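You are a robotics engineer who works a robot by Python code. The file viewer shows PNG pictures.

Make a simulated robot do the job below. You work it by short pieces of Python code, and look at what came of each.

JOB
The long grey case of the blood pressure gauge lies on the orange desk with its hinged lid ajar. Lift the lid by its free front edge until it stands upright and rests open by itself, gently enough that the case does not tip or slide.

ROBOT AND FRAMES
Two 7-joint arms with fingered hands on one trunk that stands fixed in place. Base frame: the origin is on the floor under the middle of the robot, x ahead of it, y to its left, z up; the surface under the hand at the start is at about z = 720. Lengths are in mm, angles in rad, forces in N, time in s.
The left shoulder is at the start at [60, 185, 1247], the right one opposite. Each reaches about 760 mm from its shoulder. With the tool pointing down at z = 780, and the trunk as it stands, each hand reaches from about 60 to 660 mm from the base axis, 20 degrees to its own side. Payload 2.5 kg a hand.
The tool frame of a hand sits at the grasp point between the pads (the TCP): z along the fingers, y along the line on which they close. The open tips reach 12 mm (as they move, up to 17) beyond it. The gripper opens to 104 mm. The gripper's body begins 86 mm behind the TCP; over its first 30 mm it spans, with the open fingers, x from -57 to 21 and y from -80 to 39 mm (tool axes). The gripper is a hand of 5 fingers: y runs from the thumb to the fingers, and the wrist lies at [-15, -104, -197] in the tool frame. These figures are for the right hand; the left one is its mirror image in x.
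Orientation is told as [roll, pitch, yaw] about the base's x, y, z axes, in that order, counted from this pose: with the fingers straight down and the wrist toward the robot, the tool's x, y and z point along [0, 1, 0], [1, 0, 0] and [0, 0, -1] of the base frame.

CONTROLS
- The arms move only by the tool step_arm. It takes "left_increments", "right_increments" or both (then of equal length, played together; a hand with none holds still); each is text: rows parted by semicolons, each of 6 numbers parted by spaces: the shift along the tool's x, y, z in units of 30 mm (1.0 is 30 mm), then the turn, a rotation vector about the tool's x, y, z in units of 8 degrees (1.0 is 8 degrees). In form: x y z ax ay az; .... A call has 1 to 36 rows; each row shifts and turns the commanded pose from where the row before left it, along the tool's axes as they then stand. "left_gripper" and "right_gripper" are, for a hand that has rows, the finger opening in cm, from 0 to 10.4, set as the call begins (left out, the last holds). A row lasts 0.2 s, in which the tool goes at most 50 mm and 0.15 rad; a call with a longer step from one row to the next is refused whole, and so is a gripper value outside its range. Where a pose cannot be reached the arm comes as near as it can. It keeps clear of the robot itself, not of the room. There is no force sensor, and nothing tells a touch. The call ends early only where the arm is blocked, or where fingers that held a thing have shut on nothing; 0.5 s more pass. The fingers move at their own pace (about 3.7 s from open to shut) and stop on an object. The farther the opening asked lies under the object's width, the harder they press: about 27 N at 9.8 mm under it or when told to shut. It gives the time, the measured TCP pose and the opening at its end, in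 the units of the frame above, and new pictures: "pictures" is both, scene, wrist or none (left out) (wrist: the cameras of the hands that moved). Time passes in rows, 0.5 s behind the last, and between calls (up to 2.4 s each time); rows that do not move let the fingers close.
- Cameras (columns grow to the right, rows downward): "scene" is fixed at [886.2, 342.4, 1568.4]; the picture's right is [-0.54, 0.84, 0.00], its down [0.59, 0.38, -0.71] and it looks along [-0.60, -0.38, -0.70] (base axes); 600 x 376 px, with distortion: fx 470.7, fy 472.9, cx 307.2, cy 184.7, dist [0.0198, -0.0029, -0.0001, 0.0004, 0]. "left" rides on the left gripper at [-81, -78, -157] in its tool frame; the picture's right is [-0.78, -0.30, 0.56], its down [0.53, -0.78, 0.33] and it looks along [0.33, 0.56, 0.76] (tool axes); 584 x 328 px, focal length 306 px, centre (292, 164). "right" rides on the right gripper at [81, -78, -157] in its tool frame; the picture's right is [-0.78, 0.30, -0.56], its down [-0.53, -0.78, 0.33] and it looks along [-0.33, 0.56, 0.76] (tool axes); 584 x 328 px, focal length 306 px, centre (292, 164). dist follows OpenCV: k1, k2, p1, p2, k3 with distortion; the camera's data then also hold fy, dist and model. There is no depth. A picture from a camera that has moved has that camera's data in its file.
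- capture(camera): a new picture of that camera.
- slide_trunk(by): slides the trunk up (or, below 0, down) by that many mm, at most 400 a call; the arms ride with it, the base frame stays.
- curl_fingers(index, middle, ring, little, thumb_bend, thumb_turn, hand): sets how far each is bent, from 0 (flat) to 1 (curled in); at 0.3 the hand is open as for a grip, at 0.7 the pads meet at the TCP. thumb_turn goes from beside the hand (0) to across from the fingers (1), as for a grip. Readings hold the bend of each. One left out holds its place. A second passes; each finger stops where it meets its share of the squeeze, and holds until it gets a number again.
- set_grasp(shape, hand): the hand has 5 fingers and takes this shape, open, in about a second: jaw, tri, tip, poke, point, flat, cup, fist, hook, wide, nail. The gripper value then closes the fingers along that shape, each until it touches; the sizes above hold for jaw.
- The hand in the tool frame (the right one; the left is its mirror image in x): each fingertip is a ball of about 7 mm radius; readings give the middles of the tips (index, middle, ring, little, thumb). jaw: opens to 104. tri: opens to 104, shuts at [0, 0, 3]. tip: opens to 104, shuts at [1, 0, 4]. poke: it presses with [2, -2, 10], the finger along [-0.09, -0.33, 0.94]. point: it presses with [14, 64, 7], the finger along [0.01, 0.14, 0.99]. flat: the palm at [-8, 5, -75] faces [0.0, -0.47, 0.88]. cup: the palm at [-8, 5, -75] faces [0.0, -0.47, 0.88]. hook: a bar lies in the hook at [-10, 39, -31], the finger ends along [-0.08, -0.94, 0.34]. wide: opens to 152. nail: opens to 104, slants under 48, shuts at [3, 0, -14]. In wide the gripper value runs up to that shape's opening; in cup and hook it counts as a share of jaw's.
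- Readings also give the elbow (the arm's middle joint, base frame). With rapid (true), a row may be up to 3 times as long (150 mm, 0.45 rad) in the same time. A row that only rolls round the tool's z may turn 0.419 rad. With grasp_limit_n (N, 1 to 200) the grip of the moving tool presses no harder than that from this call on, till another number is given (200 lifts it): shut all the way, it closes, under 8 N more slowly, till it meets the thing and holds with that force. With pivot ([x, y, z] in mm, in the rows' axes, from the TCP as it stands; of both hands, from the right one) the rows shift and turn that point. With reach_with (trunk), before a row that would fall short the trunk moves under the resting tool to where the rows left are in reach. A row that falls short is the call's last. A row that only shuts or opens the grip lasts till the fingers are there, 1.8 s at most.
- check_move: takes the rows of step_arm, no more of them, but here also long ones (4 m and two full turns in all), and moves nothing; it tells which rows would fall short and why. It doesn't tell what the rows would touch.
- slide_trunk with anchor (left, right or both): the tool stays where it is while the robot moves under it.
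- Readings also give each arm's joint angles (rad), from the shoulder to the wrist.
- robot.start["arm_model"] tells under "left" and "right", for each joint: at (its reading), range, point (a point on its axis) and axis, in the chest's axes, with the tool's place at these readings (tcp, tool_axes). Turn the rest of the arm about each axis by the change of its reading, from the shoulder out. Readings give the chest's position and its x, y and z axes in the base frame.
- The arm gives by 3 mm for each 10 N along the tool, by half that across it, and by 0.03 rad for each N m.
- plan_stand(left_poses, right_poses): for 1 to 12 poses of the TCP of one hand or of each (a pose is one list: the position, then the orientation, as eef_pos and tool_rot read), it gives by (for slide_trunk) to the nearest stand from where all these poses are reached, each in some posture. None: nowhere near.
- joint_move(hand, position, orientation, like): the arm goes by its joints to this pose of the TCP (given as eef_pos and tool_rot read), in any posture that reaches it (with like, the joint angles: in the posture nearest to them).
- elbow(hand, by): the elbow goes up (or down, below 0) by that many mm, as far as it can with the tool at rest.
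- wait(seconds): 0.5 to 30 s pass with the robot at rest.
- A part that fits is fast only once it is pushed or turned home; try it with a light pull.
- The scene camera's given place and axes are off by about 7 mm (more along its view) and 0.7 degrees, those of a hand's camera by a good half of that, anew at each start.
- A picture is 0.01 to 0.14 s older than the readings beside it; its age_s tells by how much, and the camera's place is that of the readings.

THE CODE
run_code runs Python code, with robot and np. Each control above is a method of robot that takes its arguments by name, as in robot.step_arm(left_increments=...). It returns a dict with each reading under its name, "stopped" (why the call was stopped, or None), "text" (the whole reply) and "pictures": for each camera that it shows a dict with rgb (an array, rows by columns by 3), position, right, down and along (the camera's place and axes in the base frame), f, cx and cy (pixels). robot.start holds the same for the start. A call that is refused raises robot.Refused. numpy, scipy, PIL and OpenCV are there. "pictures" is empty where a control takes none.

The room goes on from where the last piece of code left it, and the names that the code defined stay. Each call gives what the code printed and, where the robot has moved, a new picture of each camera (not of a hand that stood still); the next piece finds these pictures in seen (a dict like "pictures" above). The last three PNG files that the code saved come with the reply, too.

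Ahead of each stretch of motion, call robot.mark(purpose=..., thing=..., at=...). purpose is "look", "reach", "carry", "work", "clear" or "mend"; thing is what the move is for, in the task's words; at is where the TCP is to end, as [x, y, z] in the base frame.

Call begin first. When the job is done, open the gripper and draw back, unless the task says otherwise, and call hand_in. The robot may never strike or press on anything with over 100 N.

Request:
begin()

```text
The code runs in /workdir/runs/start0.
clock: 0.0
left_eef_pos: [441.6, 296.1, 1255.0]
left_tool_rot: [-0.001, 0.001, 0.002]
left_gripper_width: 103.5
left_shape: jaw
left_bend: [0.3, 0.3, 0.3, 0.3, 0.3, 0.97]
left_fingertips: [[-5.8, 58.3, 3.2], [10.8, 59.4, 3.8], [28.4, 60.1, 0.1], [43.1, 56.7, -19.1], [0.3, -59.4, 2.0]]
left_joint angles: [1.401, 0.96, -0.459, 1.765, 1.183, -2.011, 0.468]
left_elbow: [223.2, 403.8, 1237.9]
right_eef_pos: [452.8, -55.5, 1255.5]
right_tool_rot: [0.0, 0.001, 0.0]
right_gripper_width: 103.6
right_shape: jaw
right_bend: [0.3, 0.3, 0.3, 0.3, 0.3, 0.97]
right_fingertips: [[6.1, 58.1, 2.5], [-10.7, 58.3, 4.3], [-28.3, 58.5, -0.7], [-43.0, 56.3, -19.1], [-0.4, -59.8, 1.8]]
right_joint angles: [1.773, 0.431, -1.028, 1.738, 1.206, -1.953, 1.126]
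right_elbow: [304.0, -279.1, 1306.0]
trunk travel left (down, up): [-642.0, 298.0]
chest position: [-0.3, 0.5, 1246.7]
chest axes: [[1.0, 0.0002, 0.0], [-0.0002, 1.0, 0.0], [0.0, 0.0, 1.0]]
at 0 s; pictures: scene, right, left
```

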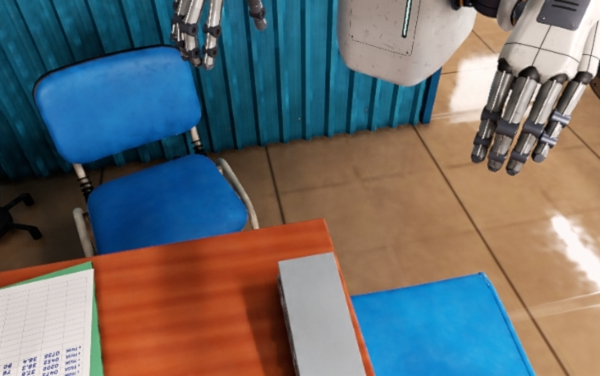

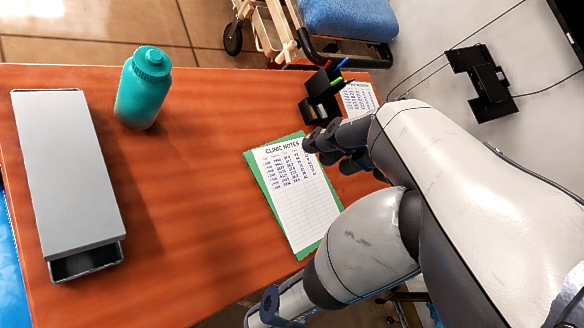

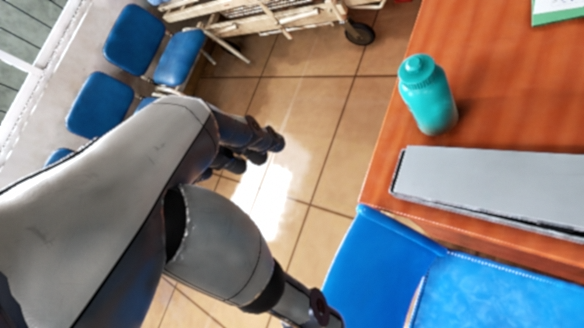

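```python
from PIL import Image
import cv2
P=robot.start['pictures']
for k,v in P.items():
    print(k,{a:b for a,b in v.items() if a!='rgb'})
def save(img,name,s=2,box=None):
    im=Image.fromarray(np.asarray(img).astype(np.uint8))
    if box: im=im.crop(box)
    im=im.resize((int(im.width*s),int(im.height*s)),Image.BICUBIC); im.save(name)
save(P['scene']['rgb'],'a.png',5,(220,196,420,376))
save(P['right']['rgb'],'b.png',4,(0,50,220,320))
save(P['left']['rgb'],'c.png',4,(340,100,584,300))
print(robot.start['arm_model'])
```

```text
scene {'position': array([ 886.2,  342.4, 1568.4]), 'right': array([-0.538,  0.843,  0.   ]), 'down': array([ 0.5912,  0.3773, -0.7128]), 'along': array([-0.6009, -0.3835, -0.7014]), 'f': 470.7, 'cx': 307.2, 'cy': 184.7, 'fy': 472.9, 'dist': array([ 0.0198, -0.0029, -0.0001,  0.0004,  0.    ]), 'model': 'radial', 'age_s': 0.069}
right {'position': array([ 374.9,   26. , 1413.1]), 'right': array([ 0.2967, -0.7756,  0.5571]), 'down': array([-0.776 , -0.5358, -0.3328]), 'along': array([ 0.5567, -0.3336, -0.7609]), 'f': 305.6, 'cx': 292.0, 'cy': 164.0, 'age_s': 0.067}
left {'position': array([ 362.6,  212.7, 1412.6]), 'right': array([-0.2956, -0.7758, -0.5574]), 'down': array([-0.7763,  0.5352, -0.3332]), 'along': array([ 0.5569,  0.3342, -0.7604]), 'f': 305.6, 'cx': 292.0, 'cy': 164.0, 'age_s': 0.076}
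{'left': {'at': [1.40185, 0.95923, -0.45885, 1.76453, 1.18298, -2.0101, 0.46688], 'range': [[-1.15192, 2.96706], [-0.40143, 2.56563], [-2.56563, 2.56563], [0.03491, 2.51327], [-2.86234, 2.86234], [-2.00713, 2.00713], [-3.00197, 3.00197]], 'point': [[60.0, 126.2, 0.0], [60.0, 185.0, 0.0], [105.8, 251.3, -7.8], [223.0, 401.0, -9.6], [268.5, 382.2, 60.4], [337.4, 310.2, 206.4], [370.5, 310.2, 162.5]], 'axis': [[0.0, -1.0, 0.0], [0.1682, 0.0, 0.9858], [-0.5659, -0.8188, 0.0966], [0.6491, -0.5147, -0.56], [-0.3898, 0.4072, -0.826], [-0.3592, -0.8931, -0.2707], [-0.6017, -0.0001, 0.7987]], 'slides': [False, False, False, False, False, False, False], 'tcp': [441.8, 295.2, 9.2], 'tool_axes': [[-0.0003, 1.0, -0.0001], [1.0, 0.0003, -0.0001], [-0.0001, -0.0001, -1.0]]}, 'right': {'at': [1.77291, 0.43145, -1.02852, 1.7387, 1.20532, -1.9532, 1.12556], 'range': [[-1.15192, 2.96706], [-0.40143, 2.56563], [-2.56563, 2.56563], [0.03491, 2.51327], [-2.86234, 2.86234], [-2.00713, 2.00713], [-3.00197, 3.00197]], 'point': [[60.0, -126.2, 0.0], [60.0, -185.0, 0.0], [132.1, -218.9, 14.8], [305.2, -282.3, 60.8], [331.5, -218.4, 111.2], [348.3, -70.4, 206.4], [381.4, -70.4, 162.5]], 'axis': [[0.0, -1.0, 0.0], [0.2008, 0.0, -0.9796], [0.8899, -0.4182, 0.1824], [-0.3834, -0.4688, 0.7958], [0.0951, 0.837, 0.5389], [0.721, -0.4312, 0.5425], [0.6013, 0.0002, -0.799]], 'slides': [False, False, False, False, False, False, False], 'tcp': [452.6, -55.3, 9.1], 'tool_axes': [[0.0003, 1.0, 0.0005], [1.0, -0.0003, -0.0006], [-0.0006, 0.0005, -1.0]]}}
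at 0 s; pictures: a.png, b.png, c.png
```

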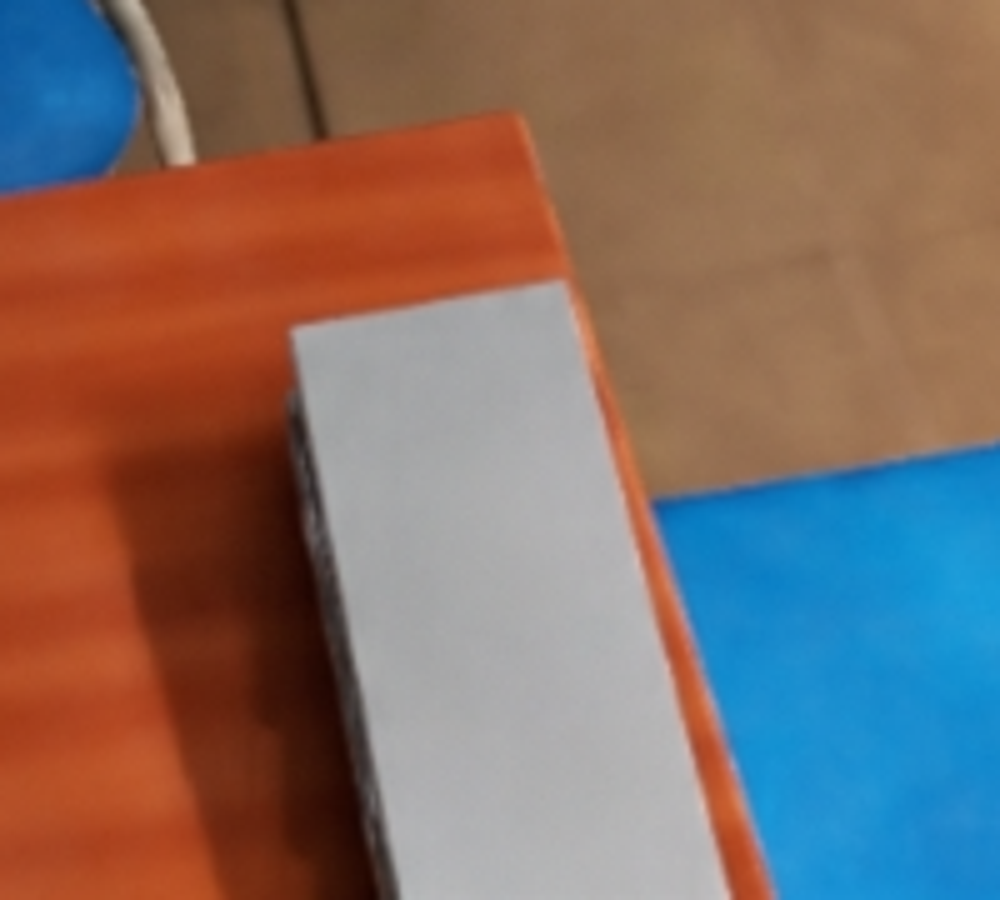

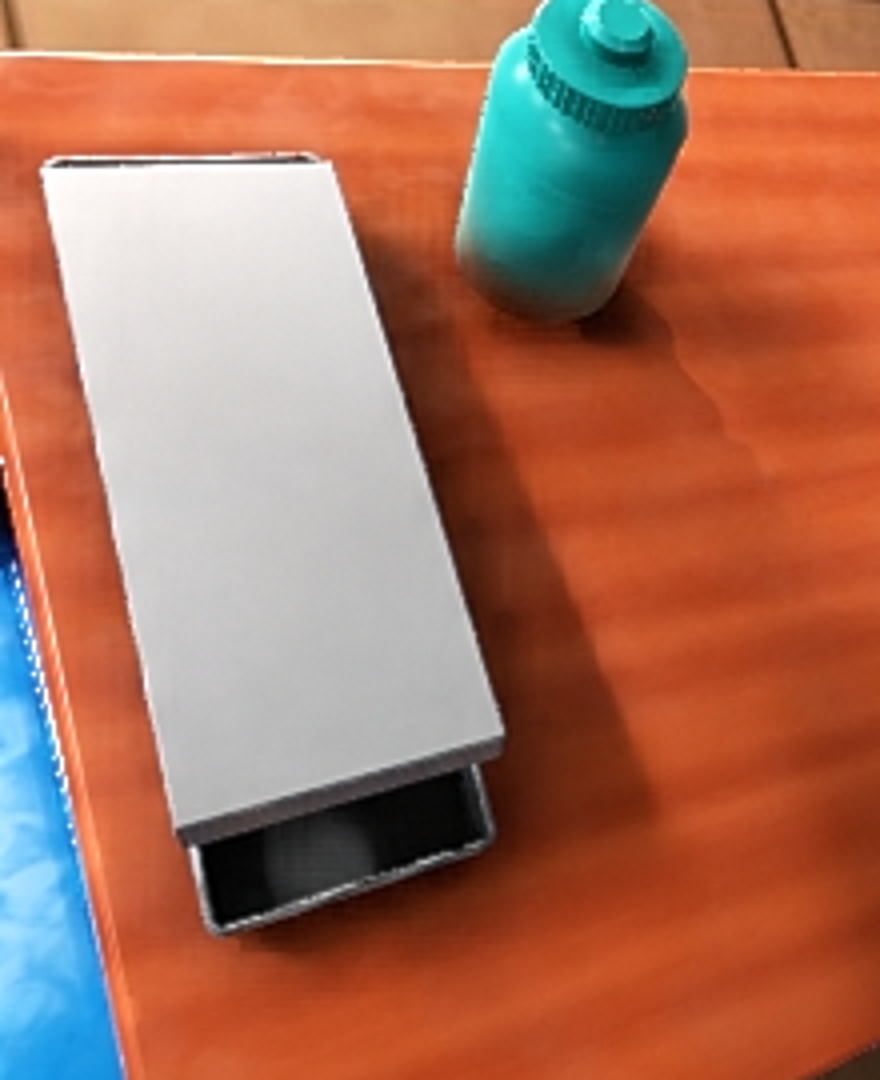

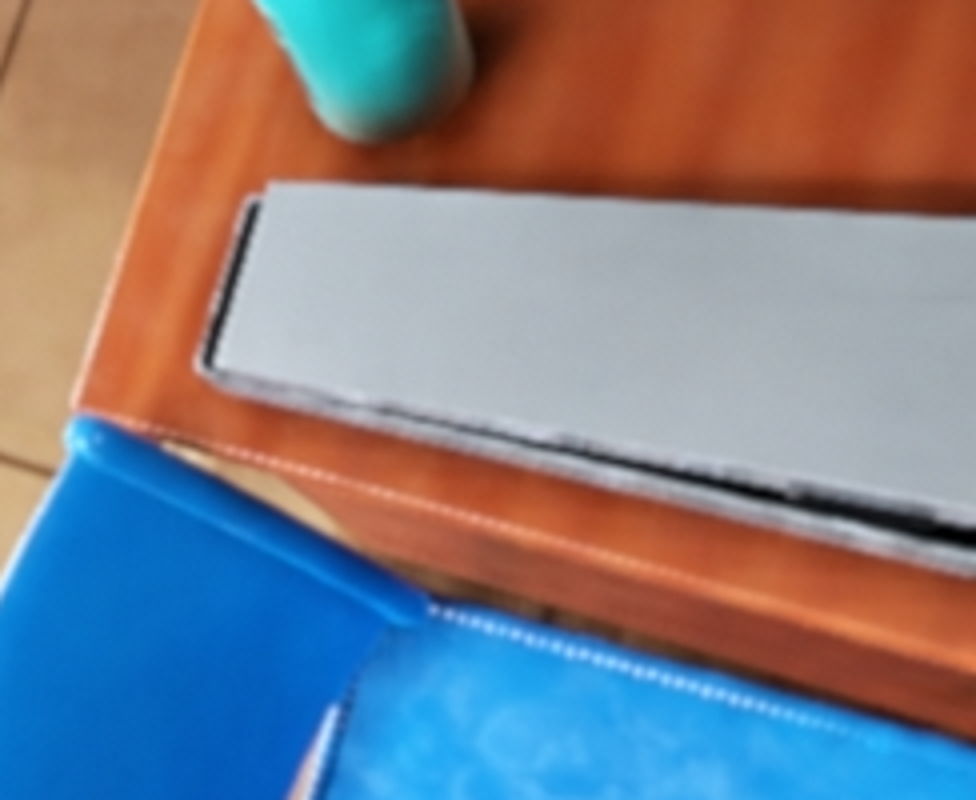

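```python
np.set_printoptions(precision=3,suppress=True,linewidth=160)
def ray(c,u,v):
    x=(u-c['cx'])/c['f']; y=(v-c['cy'])/c.get('fy',c['f'])
    if 'dist' in c and c['dist'] is not None:
        K=np.array([[c['f'],0,c['cx']],[0,c['fy'],c['cy']],[0,0,1]])
        x,y=cv2.undistortPoints(np.array([[[u,v]]],float),K,np.array(c['dist'],float))[0,0]
    d=np.array(c['right'])*x+np.array(c['down'])*y+np.array(c['along'])
    return np.array(c['position'],float),d/np.linalg.norm(d)
def tri(*obs):
    A=np.zeros((3,3));b=np.zeros(3);rs=[]
    for c,u,v in obs:
        o,d=ray(c,u,v);M=np.eye(3)-np.outer(d,d);A+=M;b+=M@o;rs.append((o,M))
    p=np.linalg.solve(A,b)
    return p,[round(float(np.linalg.norm(M@(p-o))),1) for o,M in rs]
def onz(c,u,v,z):
    o,d=ray(c,u,v);return o+d*(z-o[2])/d[2]
def proj(c,p):
    q=np.array(p,float)-c['position'];z=q@c['along'];x=q@c['right']/z;y=q@c['down']/z
    if 'dist' in c:
        k=c['dist'];r=x*x+y*y;s=1+k[0]*r+k[1]*r*r;x,y=x*s,y*s
    return np.array([c['cx']+c['f']*x,c['cy']+c.get('fy',c['f'])*y]).T
S0,R0,L0=P['scene'],P['right'],P['left']
print('NL',tri((R0,43.75,257),(S0,333,252)))
print('NR',tri((R0,125.7,233.7),(S0,278.4,261.4)))
print('FL',tri((R0,10.5,92),(L0,393.7,192)))
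print('FR',tri((R0,82.7,90.5),(L0,407,145.5)))
print('bottle top',tri((R0,154,55),(L0,415,63)))
for z in (720,740,760):
    print(z,'base near',onz(R0,53,283,z),onz(R0,124,260,z))
print('desk corner',onz(S0,324,218.5,720),onz(S0,374,375,720),onz(S0,0,272,720),onz(L0,358,203,720),onz(L0,584,270,720),onz(L0,421,0,720), onz(R0,32,320,720),onz(R0,0,145,720))
print('bottle',onz(R0,134,115,720),onz(L0,438,117,720))
```

```text
NL (array([405.712,  86.909, 857.887]), [5.3, 5.3])
NR (array([478.504,  13.695, 859.618]), [4.7, 4.7])
FL (array([617.909, 294.059, 779.42 ]), [3.8, 3.8])
FR (array([692.495, 219.337, 782.392]), [2.7, 2.7])
bottle top (array([728.528, 131.646, 956.489]), [2.9, 2.9])
720 base near [386.653  59.622 720.   ] [463.525 -18.683 720.   ]
740 base near [386.314  58.652 740.   ] [460.968 -17.393 740.   ]
760 base near [385.974  57.682 760.   ] [458.41  -16.104 760.   ]
desk corner [234.571 -25.737 720.   ] [508.199 245.257 720.   ] [ 739.272 -534.996  720.   ] [658.145 388.946 720.   ] [365.151 103.819 720.   ] [1082.199  -25.122  720.   ] [329.58   52.031 720.   ] [549.984 266.088 720.   ]
bottle [742.295 132.731 720.   ] [742.515 128.385 720.   ]
at 0 s; pictures: none, as the robot has not moved
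```

```python
from scipy.spatial.transform import Rotation as Ro, Slerp
from scipy.optimize import least_squares
RT0=np.array([[0,1,0],[1,0,0],[0,0,-1.]]).T
def R_of(rpy): return Ro.from_euler('xyz',rpy).as_matrix()@RT0
def rpy_of(R): return Ro.from_matrix(R@RT0.T).as_euler('xyz')
def rows_of(p0,R0_,poses):
    out=[];p,R=np.array(p0,float),R0_
    for q,Q in poses:
        d=R.T@(np.array(q)-p)/30; w=np.degrees(Ro.from_matrix(R.T@Q).as_rotvec())/8
        out.append(' '.join('%.4f'%x for x in [*d,*w]));p,R=np.array(q,float),Q
    return '; '.join(out)
am=robot.start['arm_model']['left']
def fk(q,chest=np.array([0,0,1246.7])):
    R=np.eye(3);t=np.zeros(3);pts=[]
    for i in range(7):
        p=np.array(am['point'][i]);a=np.array(am['axis'][i]);a=a/np.linalg.norm(a)
        pts.append(R@p+t+chest)
        Ri=Ro.from_rotvec(a*(q[i]-am['at'][i])).as_matrix()
        t=t+R@(p-Ri@p);R=R@Ri
    return R@np.array(am['tcp'])+t+chest,R@np.array(am['tool_axes']).T,pts
yaw=np.radians(44.2);U=np.array([np.cos(yaw),np.sin(yaw),0]);W=np.array([-np.sin(yaw),np.cos(yaw),0]);Z=np.array([0,0,1.])
H=np.array([655,257,772.]);Lr=290
def lidpose(th,delta,psi,r=None,n=0):
    r=Lr if r is None else r
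    t=np.radians(th);e=-U*np.cos(t)+Z*np.sin(t);nn=U*np.sin(t)+Z*np.cos(t)
    R=np.column_stack([W,nn,-e])
    R=R@Ro.from_euler('y',-psi,degrees=True).as_matrix()@Ro.from_euler('x',delta,degrees=True).as_matrix()
    return H+e*r+nn*n,R
st=robot.start
p0=np.array(st['left_eef_pos']);Rs=R_of(st['left_tool_rot'])
for psi in (0,15,25):
    poses=[lidpose(15,25,psi,r=380,n=60),lidpose(15,25,psi,r=350)]+[lidpose(th,25-(th-15)*35/90,psi) for th in (15,30,45,60,75,90,105,115)]
    print(psi,[ (p.round(),rpy_of(R).round(2)) for p,R in poses[:3]])
    print(robot.check_move(left_increments=rows_of(p0,Rs,poses))['text'])
```

```text
0 [(array([403.,  12., 928.]), array([ 0.  , -0.87,  0.77])), (array([413.,  21., 863.]), array([ 0.  , -0.87,  0.77])), (array([454.,  62., 847.]), array([ 0.  , -0.87,  0.77]))]
left hand would fall short: row 1, 2, 3, 9, 10 (row 1: joint 2, 6 at its end (1 is at the shoulder); short by 58.0 mm and 0.157 rad; no clear posture reaches the last pose from here; with reach_with the robot looks for a place from which the rows are in reach)
left fingertips at the last pose, as now bent (base frame): [[788.0, 376.0, 1022.0], [777.0, 389.0, 1021.0], [766.0, 402.0, 1024.0], [756.0, 413.0, 1044.0], [701.0, 301.0, 1045.0]]
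15 [(array([403.,  12., 928.]), array([-0.11, -0.88,  0.6 ])), (array([413.,  21., 863.]), array([-0.11, -0.88,  0.6 ])), (array([454.,  62., 847.]), array([-0.11, -0.88,  0.6 ]))]
left hand would fall short: row 1, 9, 10 (row 1: joint 4 at its end (1 is at the shoulder); short by 249.0 mm and 0.593 rad; no clear posture reaches the last pose from here; with reach_with the robot looks for a place from which the rows are in reach)
left fingertips at the last pose, as now bent (base frame): [[786.0, 379.0, 1023.0], [774.0, 390.0, 1018.0], [762.0, 402.0, 1017.0], [748.0, 415.0, 1033.0], [704.0, 298.0, 1046.0]]
25 [(array([403.,  12., 928.]), array([-0.17, -0.89,  0.48])), (array([413.,  21., 863.]), array([-0.17, -0.89,  0.48])), (array([454.,  62., 847.]), array([-0.17, -0.89,  0.48]))]
left hand would fall short: row 1, 2, 9, 10 (row 1: joint 4 at its end (1 is at the shoulder); short by 264.0 mm and 0.593 rad; no clear posture reaches the last pose from here; with reach_with the robot looks for a place from which the rows are in reach)
left fingertips at the last pose, as now bent (base frame): [[785.0, 380.0, 1023.0], [773.0, 390.0, 1015.0], [760.0, 401.0, 1012.0], [743.0, 414.0, 1024.0], [707.0, 296.0, 1047.0]]
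at 0 s; pictures: scene
```

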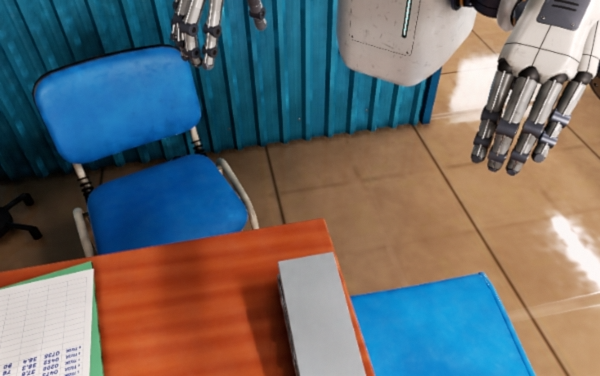

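```python
lo,hi=np.array(am['range']).T
def ik_best(p,R,cz=1246.7,seeds=None,n=8):
    ch=np.array([0,0,cz]);best=[]
    rng=np.random.default_rng(0)
    ss=seeds if seeds is not None else [np.clip(np.array(am['at'])+rng.normal(0,.6,7)*(i>0),lo+.01,hi-.01) for i in range(n)]
    for s in ss:
        def f(q):
            a,B,_=fk(q,ch)
            m=np.minimum(q-lo,hi-q)
            return np.r_[(a-p),300*Ro.from_matrix(B@R.T).as_rotvec(),3*np.exp(-m/0.3)]
        r=least_squares(f,np.clip(s,lo+1e-3,hi-1e-3),bounds=(lo,hi),max_nfev=60)
        best.append((r.cost,r.x,np.linalg.norm(r.fun[:6])))
    best.sort(key=lambda x:x[0]);return best[0][1],best[0][2]
def Rpy(phi,yw,roll=0): return R_of([0,-np.radians(90-phi),np.radians(yw)])@Ro.from_euler('z',roll,degrees=True).as_matrix()
import time
t0=time.time()
for cz in (1246.7,1180):
  for yw in (44,32):
    print('cz',cz,'yaw',yw);q=np.array(am['at'])
    for th,r,phi in ((15,350,40),(15,290,40),(30,290,45),(50,290,52),(70,290,58),(90,290,62),(105,290,62),(112,290,60)):
        p,_=lidpose(th,0,0,r=r);R=Rpy(phi,yw)
        q,e=ik_best(p,R,cz,seeds=[q,np.array(am['at'])]);pts=fk(q,np.array([0,0,cz]))[2]
        print(th,r,phi,p.round(),q.round(2),round(e,1),'elb',pts[3].round(),'wr',pts[5].round())
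print(time.time()-t0)
```

```text
cz 1246.7 yaw 44
15 350 40 [413.  21. 863.] [ 0.21 -0.29 -1.03  0.94 -1.42 -1.79  1.87] 0.1 elb [ 122.   92. 1000.] wr [ 245. -119.  909.]
15 290 40 [454.  62. 847.] [ 0.31 -0.2  -1.02  0.89 -1.29 -1.71  1.93] 0.1 elb [ 149.  115. 1001.] wr [287. -79. 894.]
30 290 45 [475.  82. 917.] [ 0.26 -0.1  -0.87  1.37 -1.3  -1.64  1.54] 0.0 elb [141. 142. 992.] wr [311. -55. 983.]
50 290 52 [521. 127. 994.] [ 0.4  -0.04 -0.69  1.63 -1.07 -1.62  1.18] 0.0 elb [ 180.  162. 1005.] wr [ 364.   -4. 1085.]
70 290 58 [ 584.  188. 1045.] [ 0.65  0.05 -0.51  1.57 -0.76 -1.58  1.01] 0.0 elb [ 237.  189. 1041.] wr [ 435.   65. 1156.]
90 290 62 [ 655.  257. 1062.] [ 1.37  0.49 -1.45  1.22  0.26 -1.48  1.57] 0.0 elb [ 303.  295. 1200.] wr [ 512.  139. 1187.]
105 290 62 [ 709.  309. 1052.] [ 1.39  0.36 -1.43  0.72  0.28 -1.13  1.45] 0.0 elb [ 316.  262. 1202.] wr [ 565.  192. 1177.]
112 290 60 [ 733.  333. 1041.] [ 1.39  0.14 -1.4   0.19  0.24 -0.81  1.39] 2.6 elb [ 326.  204. 1202.] wr [ 584.  213. 1160.]
cz 1246.7 yaw 32
15 350 40 [413.  21. 863.] [ 0.1  -0.12 -1.07  1.21 -1.47 -1.61  1.78] 0.0 elb [ 97. 137. 983.] wr [220. -82. 909.]
15 290 40 [454.  62. 847.] [ 0.2  -0.03 -1.04  1.16 -1.37 -1.53  1.85] 0.0 elb [123. 161. 985.] wr [261. -41. 894.]
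30 290 45 [475.  82. 917.] [ 0.19  0.06 -0.91  1.57 -1.24 -1.48  1.48] 0.0 elb [123. 185. 983.] wr [286. -18. 983.]
50 290 52 [521. 127. 994.] [ 0.34  0.11 -0.7   1.81 -0.91 -1.48  1.11] 0.0 elb [164. 202. 997.] wr [ 341.   32. 1085.]
70 290 58 [ 584.  188. 1045.] [ 0.59  0.2  -0.52  1.73 -0.55 -1.48  0.92] 0.0 elb [ 222.  229. 1035.] wr [ 412.   98. 1156.]
90 290 62 [ 655.  257. 1062.] [ 1.27  0.63 -1.31  1.38  0.21 -1.32  1.41] 0.0 elb [ 281.  328. 1184.] wr [ 490.  172. 1187.]
105 290 62 [ 709.  309. 1052.] [ 1.33  0.53 -1.34  0.94  0.27 -0.99  1.32] 0.0 elb [ 297.  305. 1192.] wr [ 544.  224. 1177.]
112 290 60 [ 733.  333. 1041.] [ 1.33  0.42 -1.34  0.64  0.23 -0.79  1.3 ] 0.0 elb [ 308.  278. 1190.] wr [ 565.  245. 1159.]
cz 1180 yaw 44
15 350 40 [413.  21. 863.] [ 0.14 -0.26 -0.98  1.29 -1.55 -1.77  1.57] 0.1 elb [106. 100. 927.] wr [ 245. -119.  909.]
15 290 40 [454.  62. 847.] [ 0.22 -0.16 -0.92  1.27 -1.44 -1.69  1.62] 0.0 elb [129. 126. 925.] wr [287. -79. 894.]
30 290 45 [475.  82. 917.] [ 0.27 -0.12 -0.83  1.59 -1.33 -1.67  1.29] 0.0 elb [144. 137. 927.] wr [311. -55. 983.]
50 290 52 [521. 127. 994.] [ 0.48 -0.1  -0.63  1.75 -1.08 -1.69  0.96] 0.0 elb [199. 146. 951.] wr [ 364.   -4. 1085.]
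70 290 58 [ 584.  188. 1045.] [ 0.76 -0.02 -0.42  1.62 -0.78 -1.66  0.82] 0.0 elb [259. 172. 996.] wr [ 435.   65. 1156.]
90 290 62 [ 655.  257. 1062.] [ 1.56  0.51 -1.53  1.24  0.42 -1.52  1.51] 0.0 elb [ 306.  299. 1178.] wr [ 512.  139. 1187.]
105 290 62 [ 709.  309. 1052.] [ 1.54  0.39 -1.49  0.78  0.41 -1.2   1.36] 0.0 elb [ 317.  270. 1173.] wr [ 565.  192. 1177.]
112 290 60 [ 733.  333. 1041.] [ 1.5   0.24 -1.41  0.4   0.33 -0.97  1.29] 0.1 elb [ 326.  231. 1164.] wr [ 586.  212. 1159.]
cz 1180 yaw 32
15 350 40 [413.  21. 863.] [ 0.06 -0.09 -1.03  1.52 -1.52 -1.6   1.51] 0.0 elb [ 86. 142. 914.] wr [220. -82. 909.]
15 290 40 [454.  62. 847.] [ 0.14  0.   -0.96  1.49 -1.4  -1.51  1.57] 0.0 elb [109. 170. 914.] wr [261. -41. 894.]
30 290 45 [475.  82. 917.] [ 0.2   0.03 -0.86  1.79 -1.22 -1.52  1.23] 0.0 elb [127. 178. 918.] wr [286. -18. 983.]
50 290 52 [521. 127. 994.] [ 0.42  0.04 -0.63  1.94 -0.89 -1.57  0.88] 0.0 elb [185. 183. 940.] wr [ 341.   32. 1085.]
70 290 58 [ 584.  188. 1045.] [ 0.7   0.11 -0.42  1.79 -0.55 -1.58  0.72] 0.0 elb [247. 206. 986.] wr [ 412.   98. 1156.]
90 290 62 [ 655.  257. 1062.] [ 1.47  0.65 -1.38  1.4   0.37 -1.38  1.35] 0.0 elb [ 286.  332. 1160.] wr [ 490.  172. 1187.]
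105 290 62 [ 709.  309. 1052.] [ 1.48  0.56 -1.4   0.99  0.41 -1.07  1.23] 0.0 elb [ 299.  311. 1163.] wr [ 544.  224. 1177.]
112 290 60 [ 733.  333. 1041.] [ 1.45  0.47 -1.33  0.74  0.35 -0.9   1.17] 0.0 elb [ 308.  291. 1154.] wr [ 565.  245. 1159.]
2.8239824771881104
at 0 s; pictures: none, as the robot has not moved
```

```python
def line(p0,Ra,p1,Rb,n,ctrl=None,ease=True):
    sl=Slerp([0,1],Ro.from_matrix([Ra,Rb]));out=[]
    p0=np.array(p0,float);p1=np.array(p1,float)
    for i in range(1,n+1):
        s=i/n
        if ease: s=0.35*s+0.65*(3*s*s-2*s**3)
        p=p0+(p1-p0)*s if ctrl is None else (1-s)**2*p0+2*s*(1-s)*np.array(ctrl)+s*s*p1
        out.append((p,sl(s).as_matrix()))
    return out
for psi in (10,15,20):
    pp,Rp=lidpose(15,25,psi,r=375,n=5)
    ap=line(p0,Rs,pp,Rp,16,ctrl=[400,90,1000])
    arc=[lidpose(15,25,psi)]+[lidpose(th,25-(th-15)*60/90,psi) for th in range(25,116,10)]
    r=robot.check_move(left_increments=rows_of(p0,Rs,ap+arc))
    print(psi,pp,r['text'])
print({k:v for k,v in r.items() if k not in('pictures','text')})
```

```text
10 [396.247   5.374 873.887] left hand would fall short: row 13, 14, 15, 16, 17, 27 (row 13: joint 2, 3, 6 at its end (1 is at the shoulder); short by 12.0 mm and 0.035 rad; no clear posture reaches the last pose from here; with reach_with the robot looks for a place from which the rows are in reach)
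left fingertips at the last pose, as now bent (base frame): [[784.0, 381.0, 1050.0], [772.0, 393.0, 1047.0], [759.0, 405.0, 1048.0], [740.0, 410.0, 1063.0], [708.0, 298.0, 1018.0]]
15 [396.247   5.374 873.887] left hand would fall short: row 27 (row 27: the arm is stretched; short by 22.0 mm and 0.035 rad; no clear posture reaches the last pose from here; with reach_with the robot looks for a place from which the rows are in reach)
left fingertips at the last pose, as now bent (base frame): [[781.0, 383.0, 1051.0], [770.0, 394.0, 1046.0], [756.0, 405.0, 1046.0], [736.0, 411.0, 1059.0], [711.0, 295.0, 1019.0]]
20 [396.247   5.374 873.887] left hand would fall short: row 7, 8, 9, 27 (row 7: joint 4 at its end (1 is at the shoulder); short by 41.0 mm and 0.087 rad; no clear posture reaches the last pose from here; with reach_with the robot looks for a place from which the rows are in reach)
left fingertips at the last pose, as now bent (base frame): [[779.0, 385.0, 1050.0], [767.0, 396.0, 1044.0], [753.0, 406.0, 1042.0], [733.0, 412.0, 1054.0], [714.0, 293.0, 1019.0]]
{'stopped': None, 'left hand would fall short': 'row 7, 8, 9, 27 (row 7: joint 4 at its end (1 is at the shoulder); short by 41.0 mm and 0.087 rad; no clear posture reaches the last pose from here; with reach_with the robot looks for a place from which the rows are in reach)', 'left fingertips at the last pose, as now bent (base frame)': [[779.0, 385.0, 1050.0], [767.0, 396.0, 1044.0], [753.0, 406.0, 1042.0], [733.0, 412.0, 1054.0], [714.0, 293.0, 1019.0]]}
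at 0 s; pictures: scene
```

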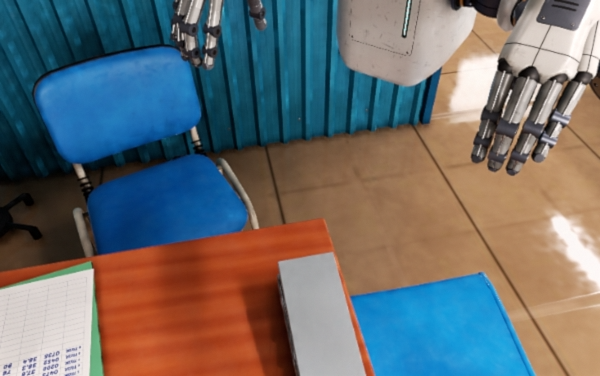

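```python
PSI=17
pp,Rp=lidpose(15,25,PSI,r=375,n=0)
ap=line(p0,Rs,pp,Rp,18,ctrl=[450,70,1040])
rw=rows_of(p0,Rs,ap)
arc=[lidpose(15,25,PSI)]+[lidpose(th,25-(th-15)*60/90,PSI) for th in range(25,106,10)]
r=robot.check_move(left_increments=rows_of(p0,Rs,ap+arc));print(r['text'])
if 'fall short' not in r['text']:
    robot.mark(purpose='reach',thing='free front edge of the lid',at=[float(x) for x in pp])
    r=robot.step_arm(left_increments=rw,left_gripper=5.0);print(r['text'])
    cmd=(pp,Rp)
```

```text
every row is in reach
left fingertips at the last pose, as now bent (base frame): [[747.0, 349.0, 1071.0], [736.0, 361.0, 1065.0], [722.0, 372.0, 1064.0], [702.0, 378.0, 1076.0], [678.0, 263.0, 1032.0]]
clock: 4.0
left_eef_pos: [395.2, 4.2, 868.6]
left_tool_rot: [-0.122, -0.881, 0.577]
left_gripper_width: 50.2
left_shape: jaw
left_bend: [0.51, 0.51, 0.5, 0.51, 0.51, 1.0]
left_fingertips: [[-6.3, 32.5, 4.0], [12.1, 31.4, 3.4], [26.6, 33.0, 0.2], [42.0, 34.1, -11.5], [-0.7, -33.1, 3.4]]
left_joint angles: [0.237, -0.023, -1.381, 1.281, -1.248, -1.789, 1.878]
left_elbow: [129.9, 157.2, 989.0]
right_eef_pos: [452.8, -55.6, 1255.4]
right_tool_rot: [0.0, 0.001, 0.0]
right_gripper_width: 103.6
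right_shape: jaw
right_bend: [0.3, 0.3, 0.3, 0.3, 0.3, 0.97]
right_fingertips: [[6.1, 58.1, 2.5], [-10.7, 58.3, 4.3], [-28.3, 58.5, -0.7], [-43.0, 56.3, -19.1], [-0.4, -59.8, 1.8]]
right_joint angles: [1.773, 0.431, -1.03, 1.738, 1.204, -1.953, 1.126]
right_elbow: [304.0, -279.1, 1306.0]
left joints allow a turn about the tool's z of: [4.363, 0.0]
trunk travel left (down, up): [-642.0, 298.0]
chest position: [-0.3, 0.4, 1247.0]
chest axes: [[1.0, 0.0, 0.0], [0.0, 1.0, 0.0001], [0.0, -0.0001, 1.0]]
at 4 s; pictures: scene, left
```

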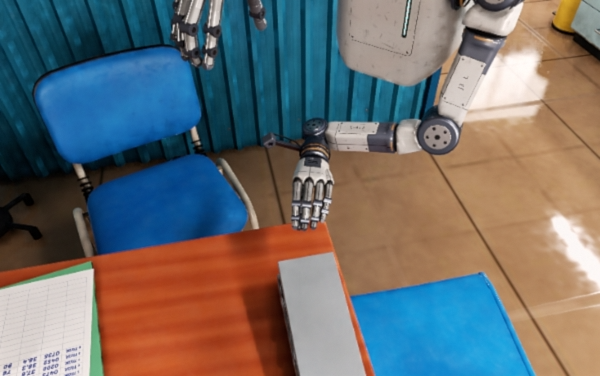

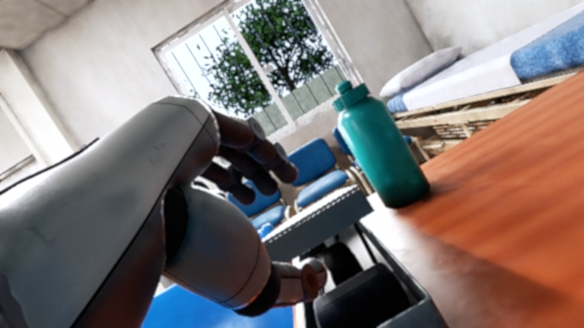

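```python
L1=seen['left'];S1=seen['scene'];r1=r
R1=robot.capture(camera='right')['pictures']['right']
def gam(img,g=0.6): return (255*(np.asarray(img)/255.)**g).astype(np.uint8)
def tips(r):
    return np.array(r['left_eef_pos'])+np.array(r['left_fingertips'])@R_of(r['left_tool_rot']).T
print({a:b for a,b in L1.items() if a!='rgb'})
T=tips(r1);print(T)
for c in (L1,S1,R1): print(proj(c,T))
save(gam(L1['rgb']),'a.png',5,(240,148,460,328))
save(gam(R1['rgb'],.8),'b.png',5,(20,188,220,328))
save(S1['rgb'],'c.png',8,(260,180,370,290))
```

```text
{'position': array([ 280.3, -145. ,  913.1]), 'right': array([ 0.597, -0.612, -0.518]), 'down': array([-0.423,  0.309, -0.852]), 'along': array([ 0.682,  0.728, -0.074]), 'f': 305.6, 'cx': 292.0, 'cy': 164.0, 'age_s': 0.089}
[[418.282  11.182 891.631]
 [408.755  26.859 889.736]
 [400.632  39.209 891.869]
 [385.808  49.497 898.915]
 [380.277  -6.836 840.974]]
[[288.845 176.007]
 [268.528 190.667]
 [249.907 197.888]
 [222.51  203.284]
 [313.826 272.629]]
[[292.548 227.987]
 [302.334 228.809]
 [310.211 227.985]
 [319.091 222.675]
 [296.168 228.42 ]]
[[100.965 270.081]
 [ 85.031 272.118]
 [ 71.682 274.079]
 [ 55.403 281.76 ]
 [ 93.546 302.661]]
at 4 s; pictures: a.png, b.png, c.png
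```

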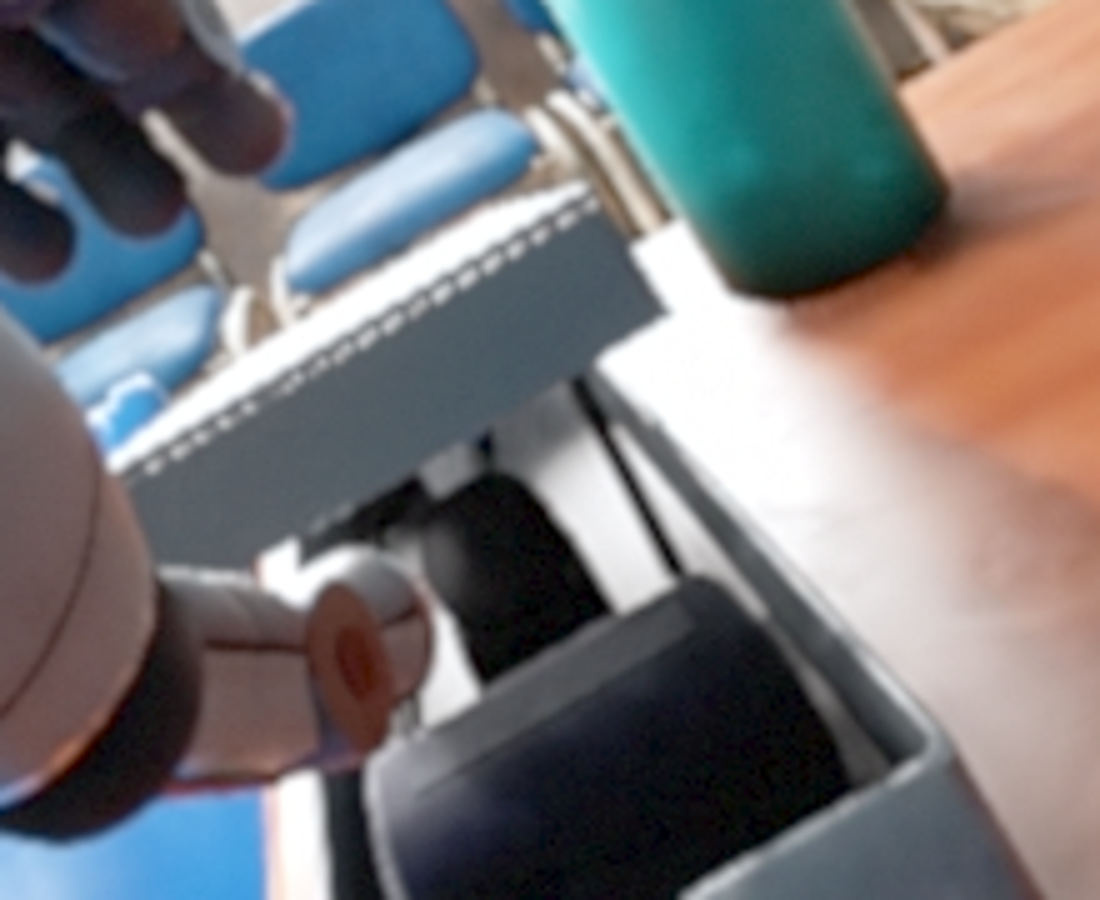

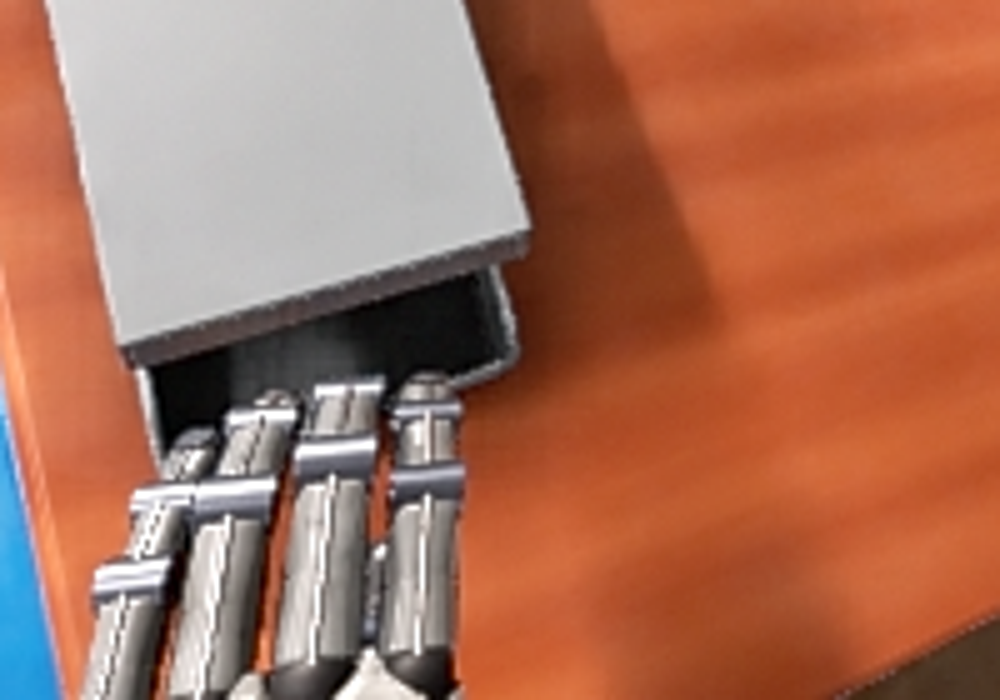

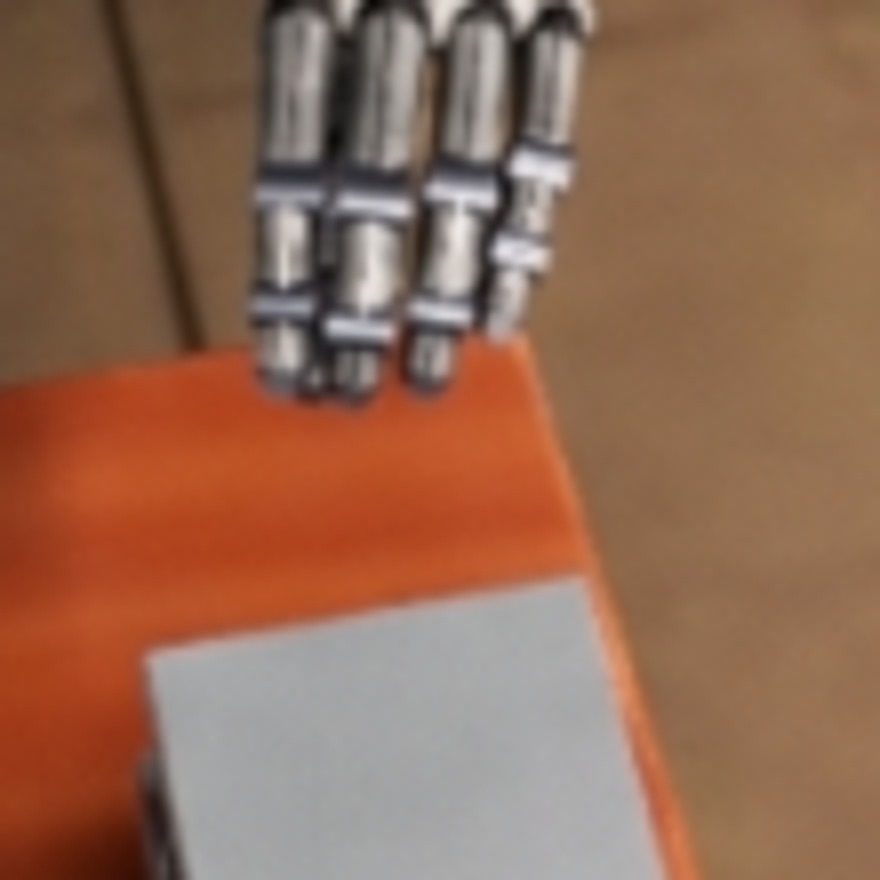

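```python
def adj(c,x):
    A=np.column_stack([c['right'],c['down'],c['along']]);B=A@Ro.from_rotvec(x[3:]).as_matrix()
    d=dict(c);d['position']=c['position']+A@x[:3];d['right'],d['down'],d['along']=B.T;return d
def model(m):
    # far top mid of lid (3), yaw, angle, L, W, t, base front, base back, base z, base halfwidth
    F=m[:3];y,a,L,Wd,t,bf,bb,bz,bw=m[3:12]
    u=np.array([np.cos(y),np.sin(y),0]);w=np.array([-u[1],u[0],0]);e=-u*np.cos(a)+Z*np.sin(a);n=u*np.sin(a)+Z*np.cos(a)
    M={}
    for s,k in((1,'L'),(-1,'R')):
        M['F'+k]=F+s*w*Wd/2;M['N'+k]=M['F'+k]+e*L;M['N'+k+'b']=M['N'+k]-n*t;M['F'+k+'b']=M['F'+k]-n*t
        B=np.array([F[0],F[1],bz]);M['BN'+k]=B-u*bf+s*w*bw;M['BF'+k]=B+u*bb+s*w*bw
    return M
obs=[(R0,'r','NL',43.75,257),(R0,'r','NR',125.8,233.8),(R0,'r','FL',10.5,92),(R0,'r','FR',82.7,90.5),(R0,'r','NRb',125.2,239),
(R0,'r','BNL',53,284.5),(R0,'r','BNR',124.5,260),(R0,'r','BFL',10.5,88.8),(R0,'r','BFR',79,88),
(S0,'s','NL',333,251.8),(S0,'s','NR',278.3,261.6),(S0,'s','BNR',277.3,274),
(L0,'l','FL',393.7,192),(L0,'l','FR',407,145.5),(L0,'l','BFL',388,193.5),(L0,'l','BFR',401.5,148),
(L1,'l','NR',359.6,187),(L1,'l','NRb',373.6,210.6),(L1,'l','BNR',430,296)]
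fobs=[(L1,'l',T[0],288,173),(L1,'l',T[1],267.6,186),(L1,'l',T[2],246,196),(L1,'l',T[4],315,270),
(R1,'r',T[0],105.6,267.6),(R1,'r',T[2],75.4,270),(R1,'r',T[3],59.6,277.6),
(S1,'s',T[0],295.4,226),(S1,'s',T[1],304.4,227.2),(S1,'s',T[2],313.8,226.2),(S1,'s',T[3],323,220)]
lobs=[(L1,'l','NR','NL',270,241.6),(L1,'l','NRb','NLb',292,259),(S0,'s','NR','FR',300,375),(S0,'s','NL','FL',366,375),(L0,'l','NR','FR',583,154),(L0,'l','NL','FL',583,228)]
ci={'l':12,'r':18,'s':24}
def res(x):
    M=model(x);o=[]
    for c,k,nm,u,v in obs: o+=list((proj(adj(c,x[ci[k]:ci[k]+6]),M[nm])-[u,v])/(1.5 if nm[0]=='B' else .7))
    for c,k,p,u,v in fobs: o+=list((proj(adj(c,x[ci[k]:ci[k]+6]),p)-[u,v])/(2 if k=='l' else 1.2))
    for c,k,a,b,u,v in lobs:
        cc=adj(c,x[ci[k]:ci[k]+6]);A,B=proj(cc,M[a]),proj(cc,M[b]);d=(B-A)/np.linalg.norm(B-A);q=np.array([u,v])-A;o.append(d[0]*q[1]-d[1]*q[0])
    for k,s in(('l',.55),('r',.55),('s',1)):
        o+=list(x[ci[k]:ci[k]+3]/(5*s))+list(x[ci[k]+3:ci[k]+6]/(np.radians(.55)*s))
    return np.array(o)
x0=np.r_[655,257,781,yaw,.26,307,104,20,295,5,765,50,np.zeros(18)]
fit=least_squares(res,x0,x_scale=np.r_[1,1,1,.01,.01,np.ones(7),np.tile([1,1,1,.003,.003,.003],3)]);X=fit.x
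sd=np.sqrt(np.diag(np.linalg.inv(fit.jac.T@fit.jac)))
print(X[:12],sd[:12],np.degrees(X[3:5]));print(X[12:].reshape(3,6));print(fit.fun.round(1))
M=model(X)
for k,v in M.items():print(k,v)
def cal(c,k): return adj(c,X[ci[k]:ci[k]+6])
```

```text
[648.82  257.873 784.495   0.787   0.209 303.018 105.086  21.789 331.713  19.742 760.798  52.077] [2.238 2.072 4.723 0.004 0.014 3.411 0.679 0.662 2.965 2.882 1.77  0.762] [45.111 11.99 ]
[[ 1.018  2.013  1.527  0.001 -0.002  0.001]
 [-1.578  1.704 -0.983 -0.003 -0.006 -0.003]
 [-1.459  1.502  1.188 -0.003 -0.005 -0.   ]]
[-0.1  0.6  0.4  0.2 -0.7  0.1  0.3  0.4 -0.3 -0.7 -0.4 -0.4 -0.3  0.  -0.1  0.1  0.7  0.  -0.1  0.1  0.1  0.2  0.2 -0.5 -0.6 -0.5  0.3  0.3 -0.  -0.8 -0.2
  0.5 -0.2  0.4  0.6 -0.3  0.1  0.1 -0.1  0.2 -0.1  1.1  1.4 -0.2 -1.1  0.1 -0.6 -0.8  0.5  0.3  0.3  0.2  0.1 -0.   0.8 -0.3 -0.5 -0.2 -0.8  0.6 -0.6  0.1
  0.3 -0.2  1.  -0.9  0.4  0.7  0.6  0.1 -0.3  0.2 -0.6  0.6 -0.4 -0.5 -1.1 -0.6 -0.3  0.3  0.2 -0.3 -0.5 -0. ]
FL [611.595 294.955 784.495]
NL [402.409  84.958 847.446]
NLb [399.214  81.752 826.132]
FLb [608.4   291.748 763.182]
BNL [377.823  59.616 760.798]
BFL [625.858 308.612 760.798]
FR [686.046 220.791 784.495]
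NR [476.86   10.795 847.446]
NRb [473.665   7.588 826.132]
FRb [682.851 217.584 763.182]
BNR [451.612 -13.889 760.798]
BFR [699.648 235.107 760.798]
at 4 s; pictures: none, as the robot has not moved
```

```python
yaw=X[3];U=np.array([np.cos(yaw),np.sin(yaw),0]);W=np.array([-U[1],U[0],0]);H=(M['FLb']+M['FRb'])/2;TH0=np.degrees(X[4]);LL=X[5];LW=X[6];LT=X[7]
def lidax(th):
    t=np.radians(th);return -U*np.cos(t)+Z*np.sin(t),U*np.sin(t)+Z*np.cos(t)
def lidc(p,th):
    e,n=lidax(th);q=np.array(p)-H;return np.array([q@e,q@W,q@n]).T
def overlay(c,k,th,name,s,box,g=.7,extra=None):
    cc=cal(c,k);im=np.array(Image.fromarray(gam(c['rgb'],g)).crop(box).resize(((box[2]-box[0])*s,(box[3]-box[1])*s),Image.BICUBIC))
    def px(p): return tuple(int(round(v)) for v in (proj(cc,p)-box[:2])*s)
    def ln(a,b,col):
        if min((a-cc['position'])@cc['along'],(b-cc['position'])@cc['along'])>20: cv2.line(im,px(a),px(b),col,1,cv2.LINE_AA)
    e,n=lidax(th)
    C={(i,j,l):H+e*LL*i+W*LW*(j-.5)+n*LT*l for i in(0,1) for j in(0,1) for l in(0,1)}
    for a in C:
        for b in C:
            if a<b and sum(abs(np.array(a)-b))==1: ln(C[a],C[b],(0,255,0))
    for a,b in(('BNL','BNR'),('BNR','BFR'),('BFR','BFL'),('BFL','BNL')): ln(M[a],M[b],(255,255,0))
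    if extra is not None:
        for p in extra: cv2.circle(im,px(p),4,(255,0,255),1)
    Image.fromarray(im).save(name)
overlay(L1,'l',TH0,'a.png',7,(270,178,440,318),.5,T)
save(gam(L1['rgb'],.45),'b.png',12,(285,205,375,285))
for uv in((330,245),(338,236),(343,243),(380,264),(315,300)):
    o,d=ray(cal(L1,'l'),*uv);s=((H-o)@W)/(d@W);print(uv,o+d*s,lidc(o+d*s,TH0))
print(lidc(T,TH0),lidc(r1['left_eef_pos'],TH0),H)
```

```text
(330, 245) [517.431 125.975 777.309] [180.618   0.    -23.917]
(338, 236) [898.565 508.585 587.261] [-387.13    -0.     -97.626]
(343, 243) [955.284 565.524 529.487] [-477.748    0.    -137.444]
(380, 264) [ -85.511 -479.303 1167.758] [1097.434    0.     180.529]
(315, 300) [343.669 -48.461 853.635] [437.316  -0.     -0.405]
[[352.368 -10.769  56.479]
 [347.686   7.044  55.537]
 [345.178  21.515  58.249]
 [349.746  39.278  64.482]
 [380.567   3.44   -1.296]] [368.356   0.656  29.539] [645.626 254.666 763.182]
at 4 s; pictures: a.png, b.png
```

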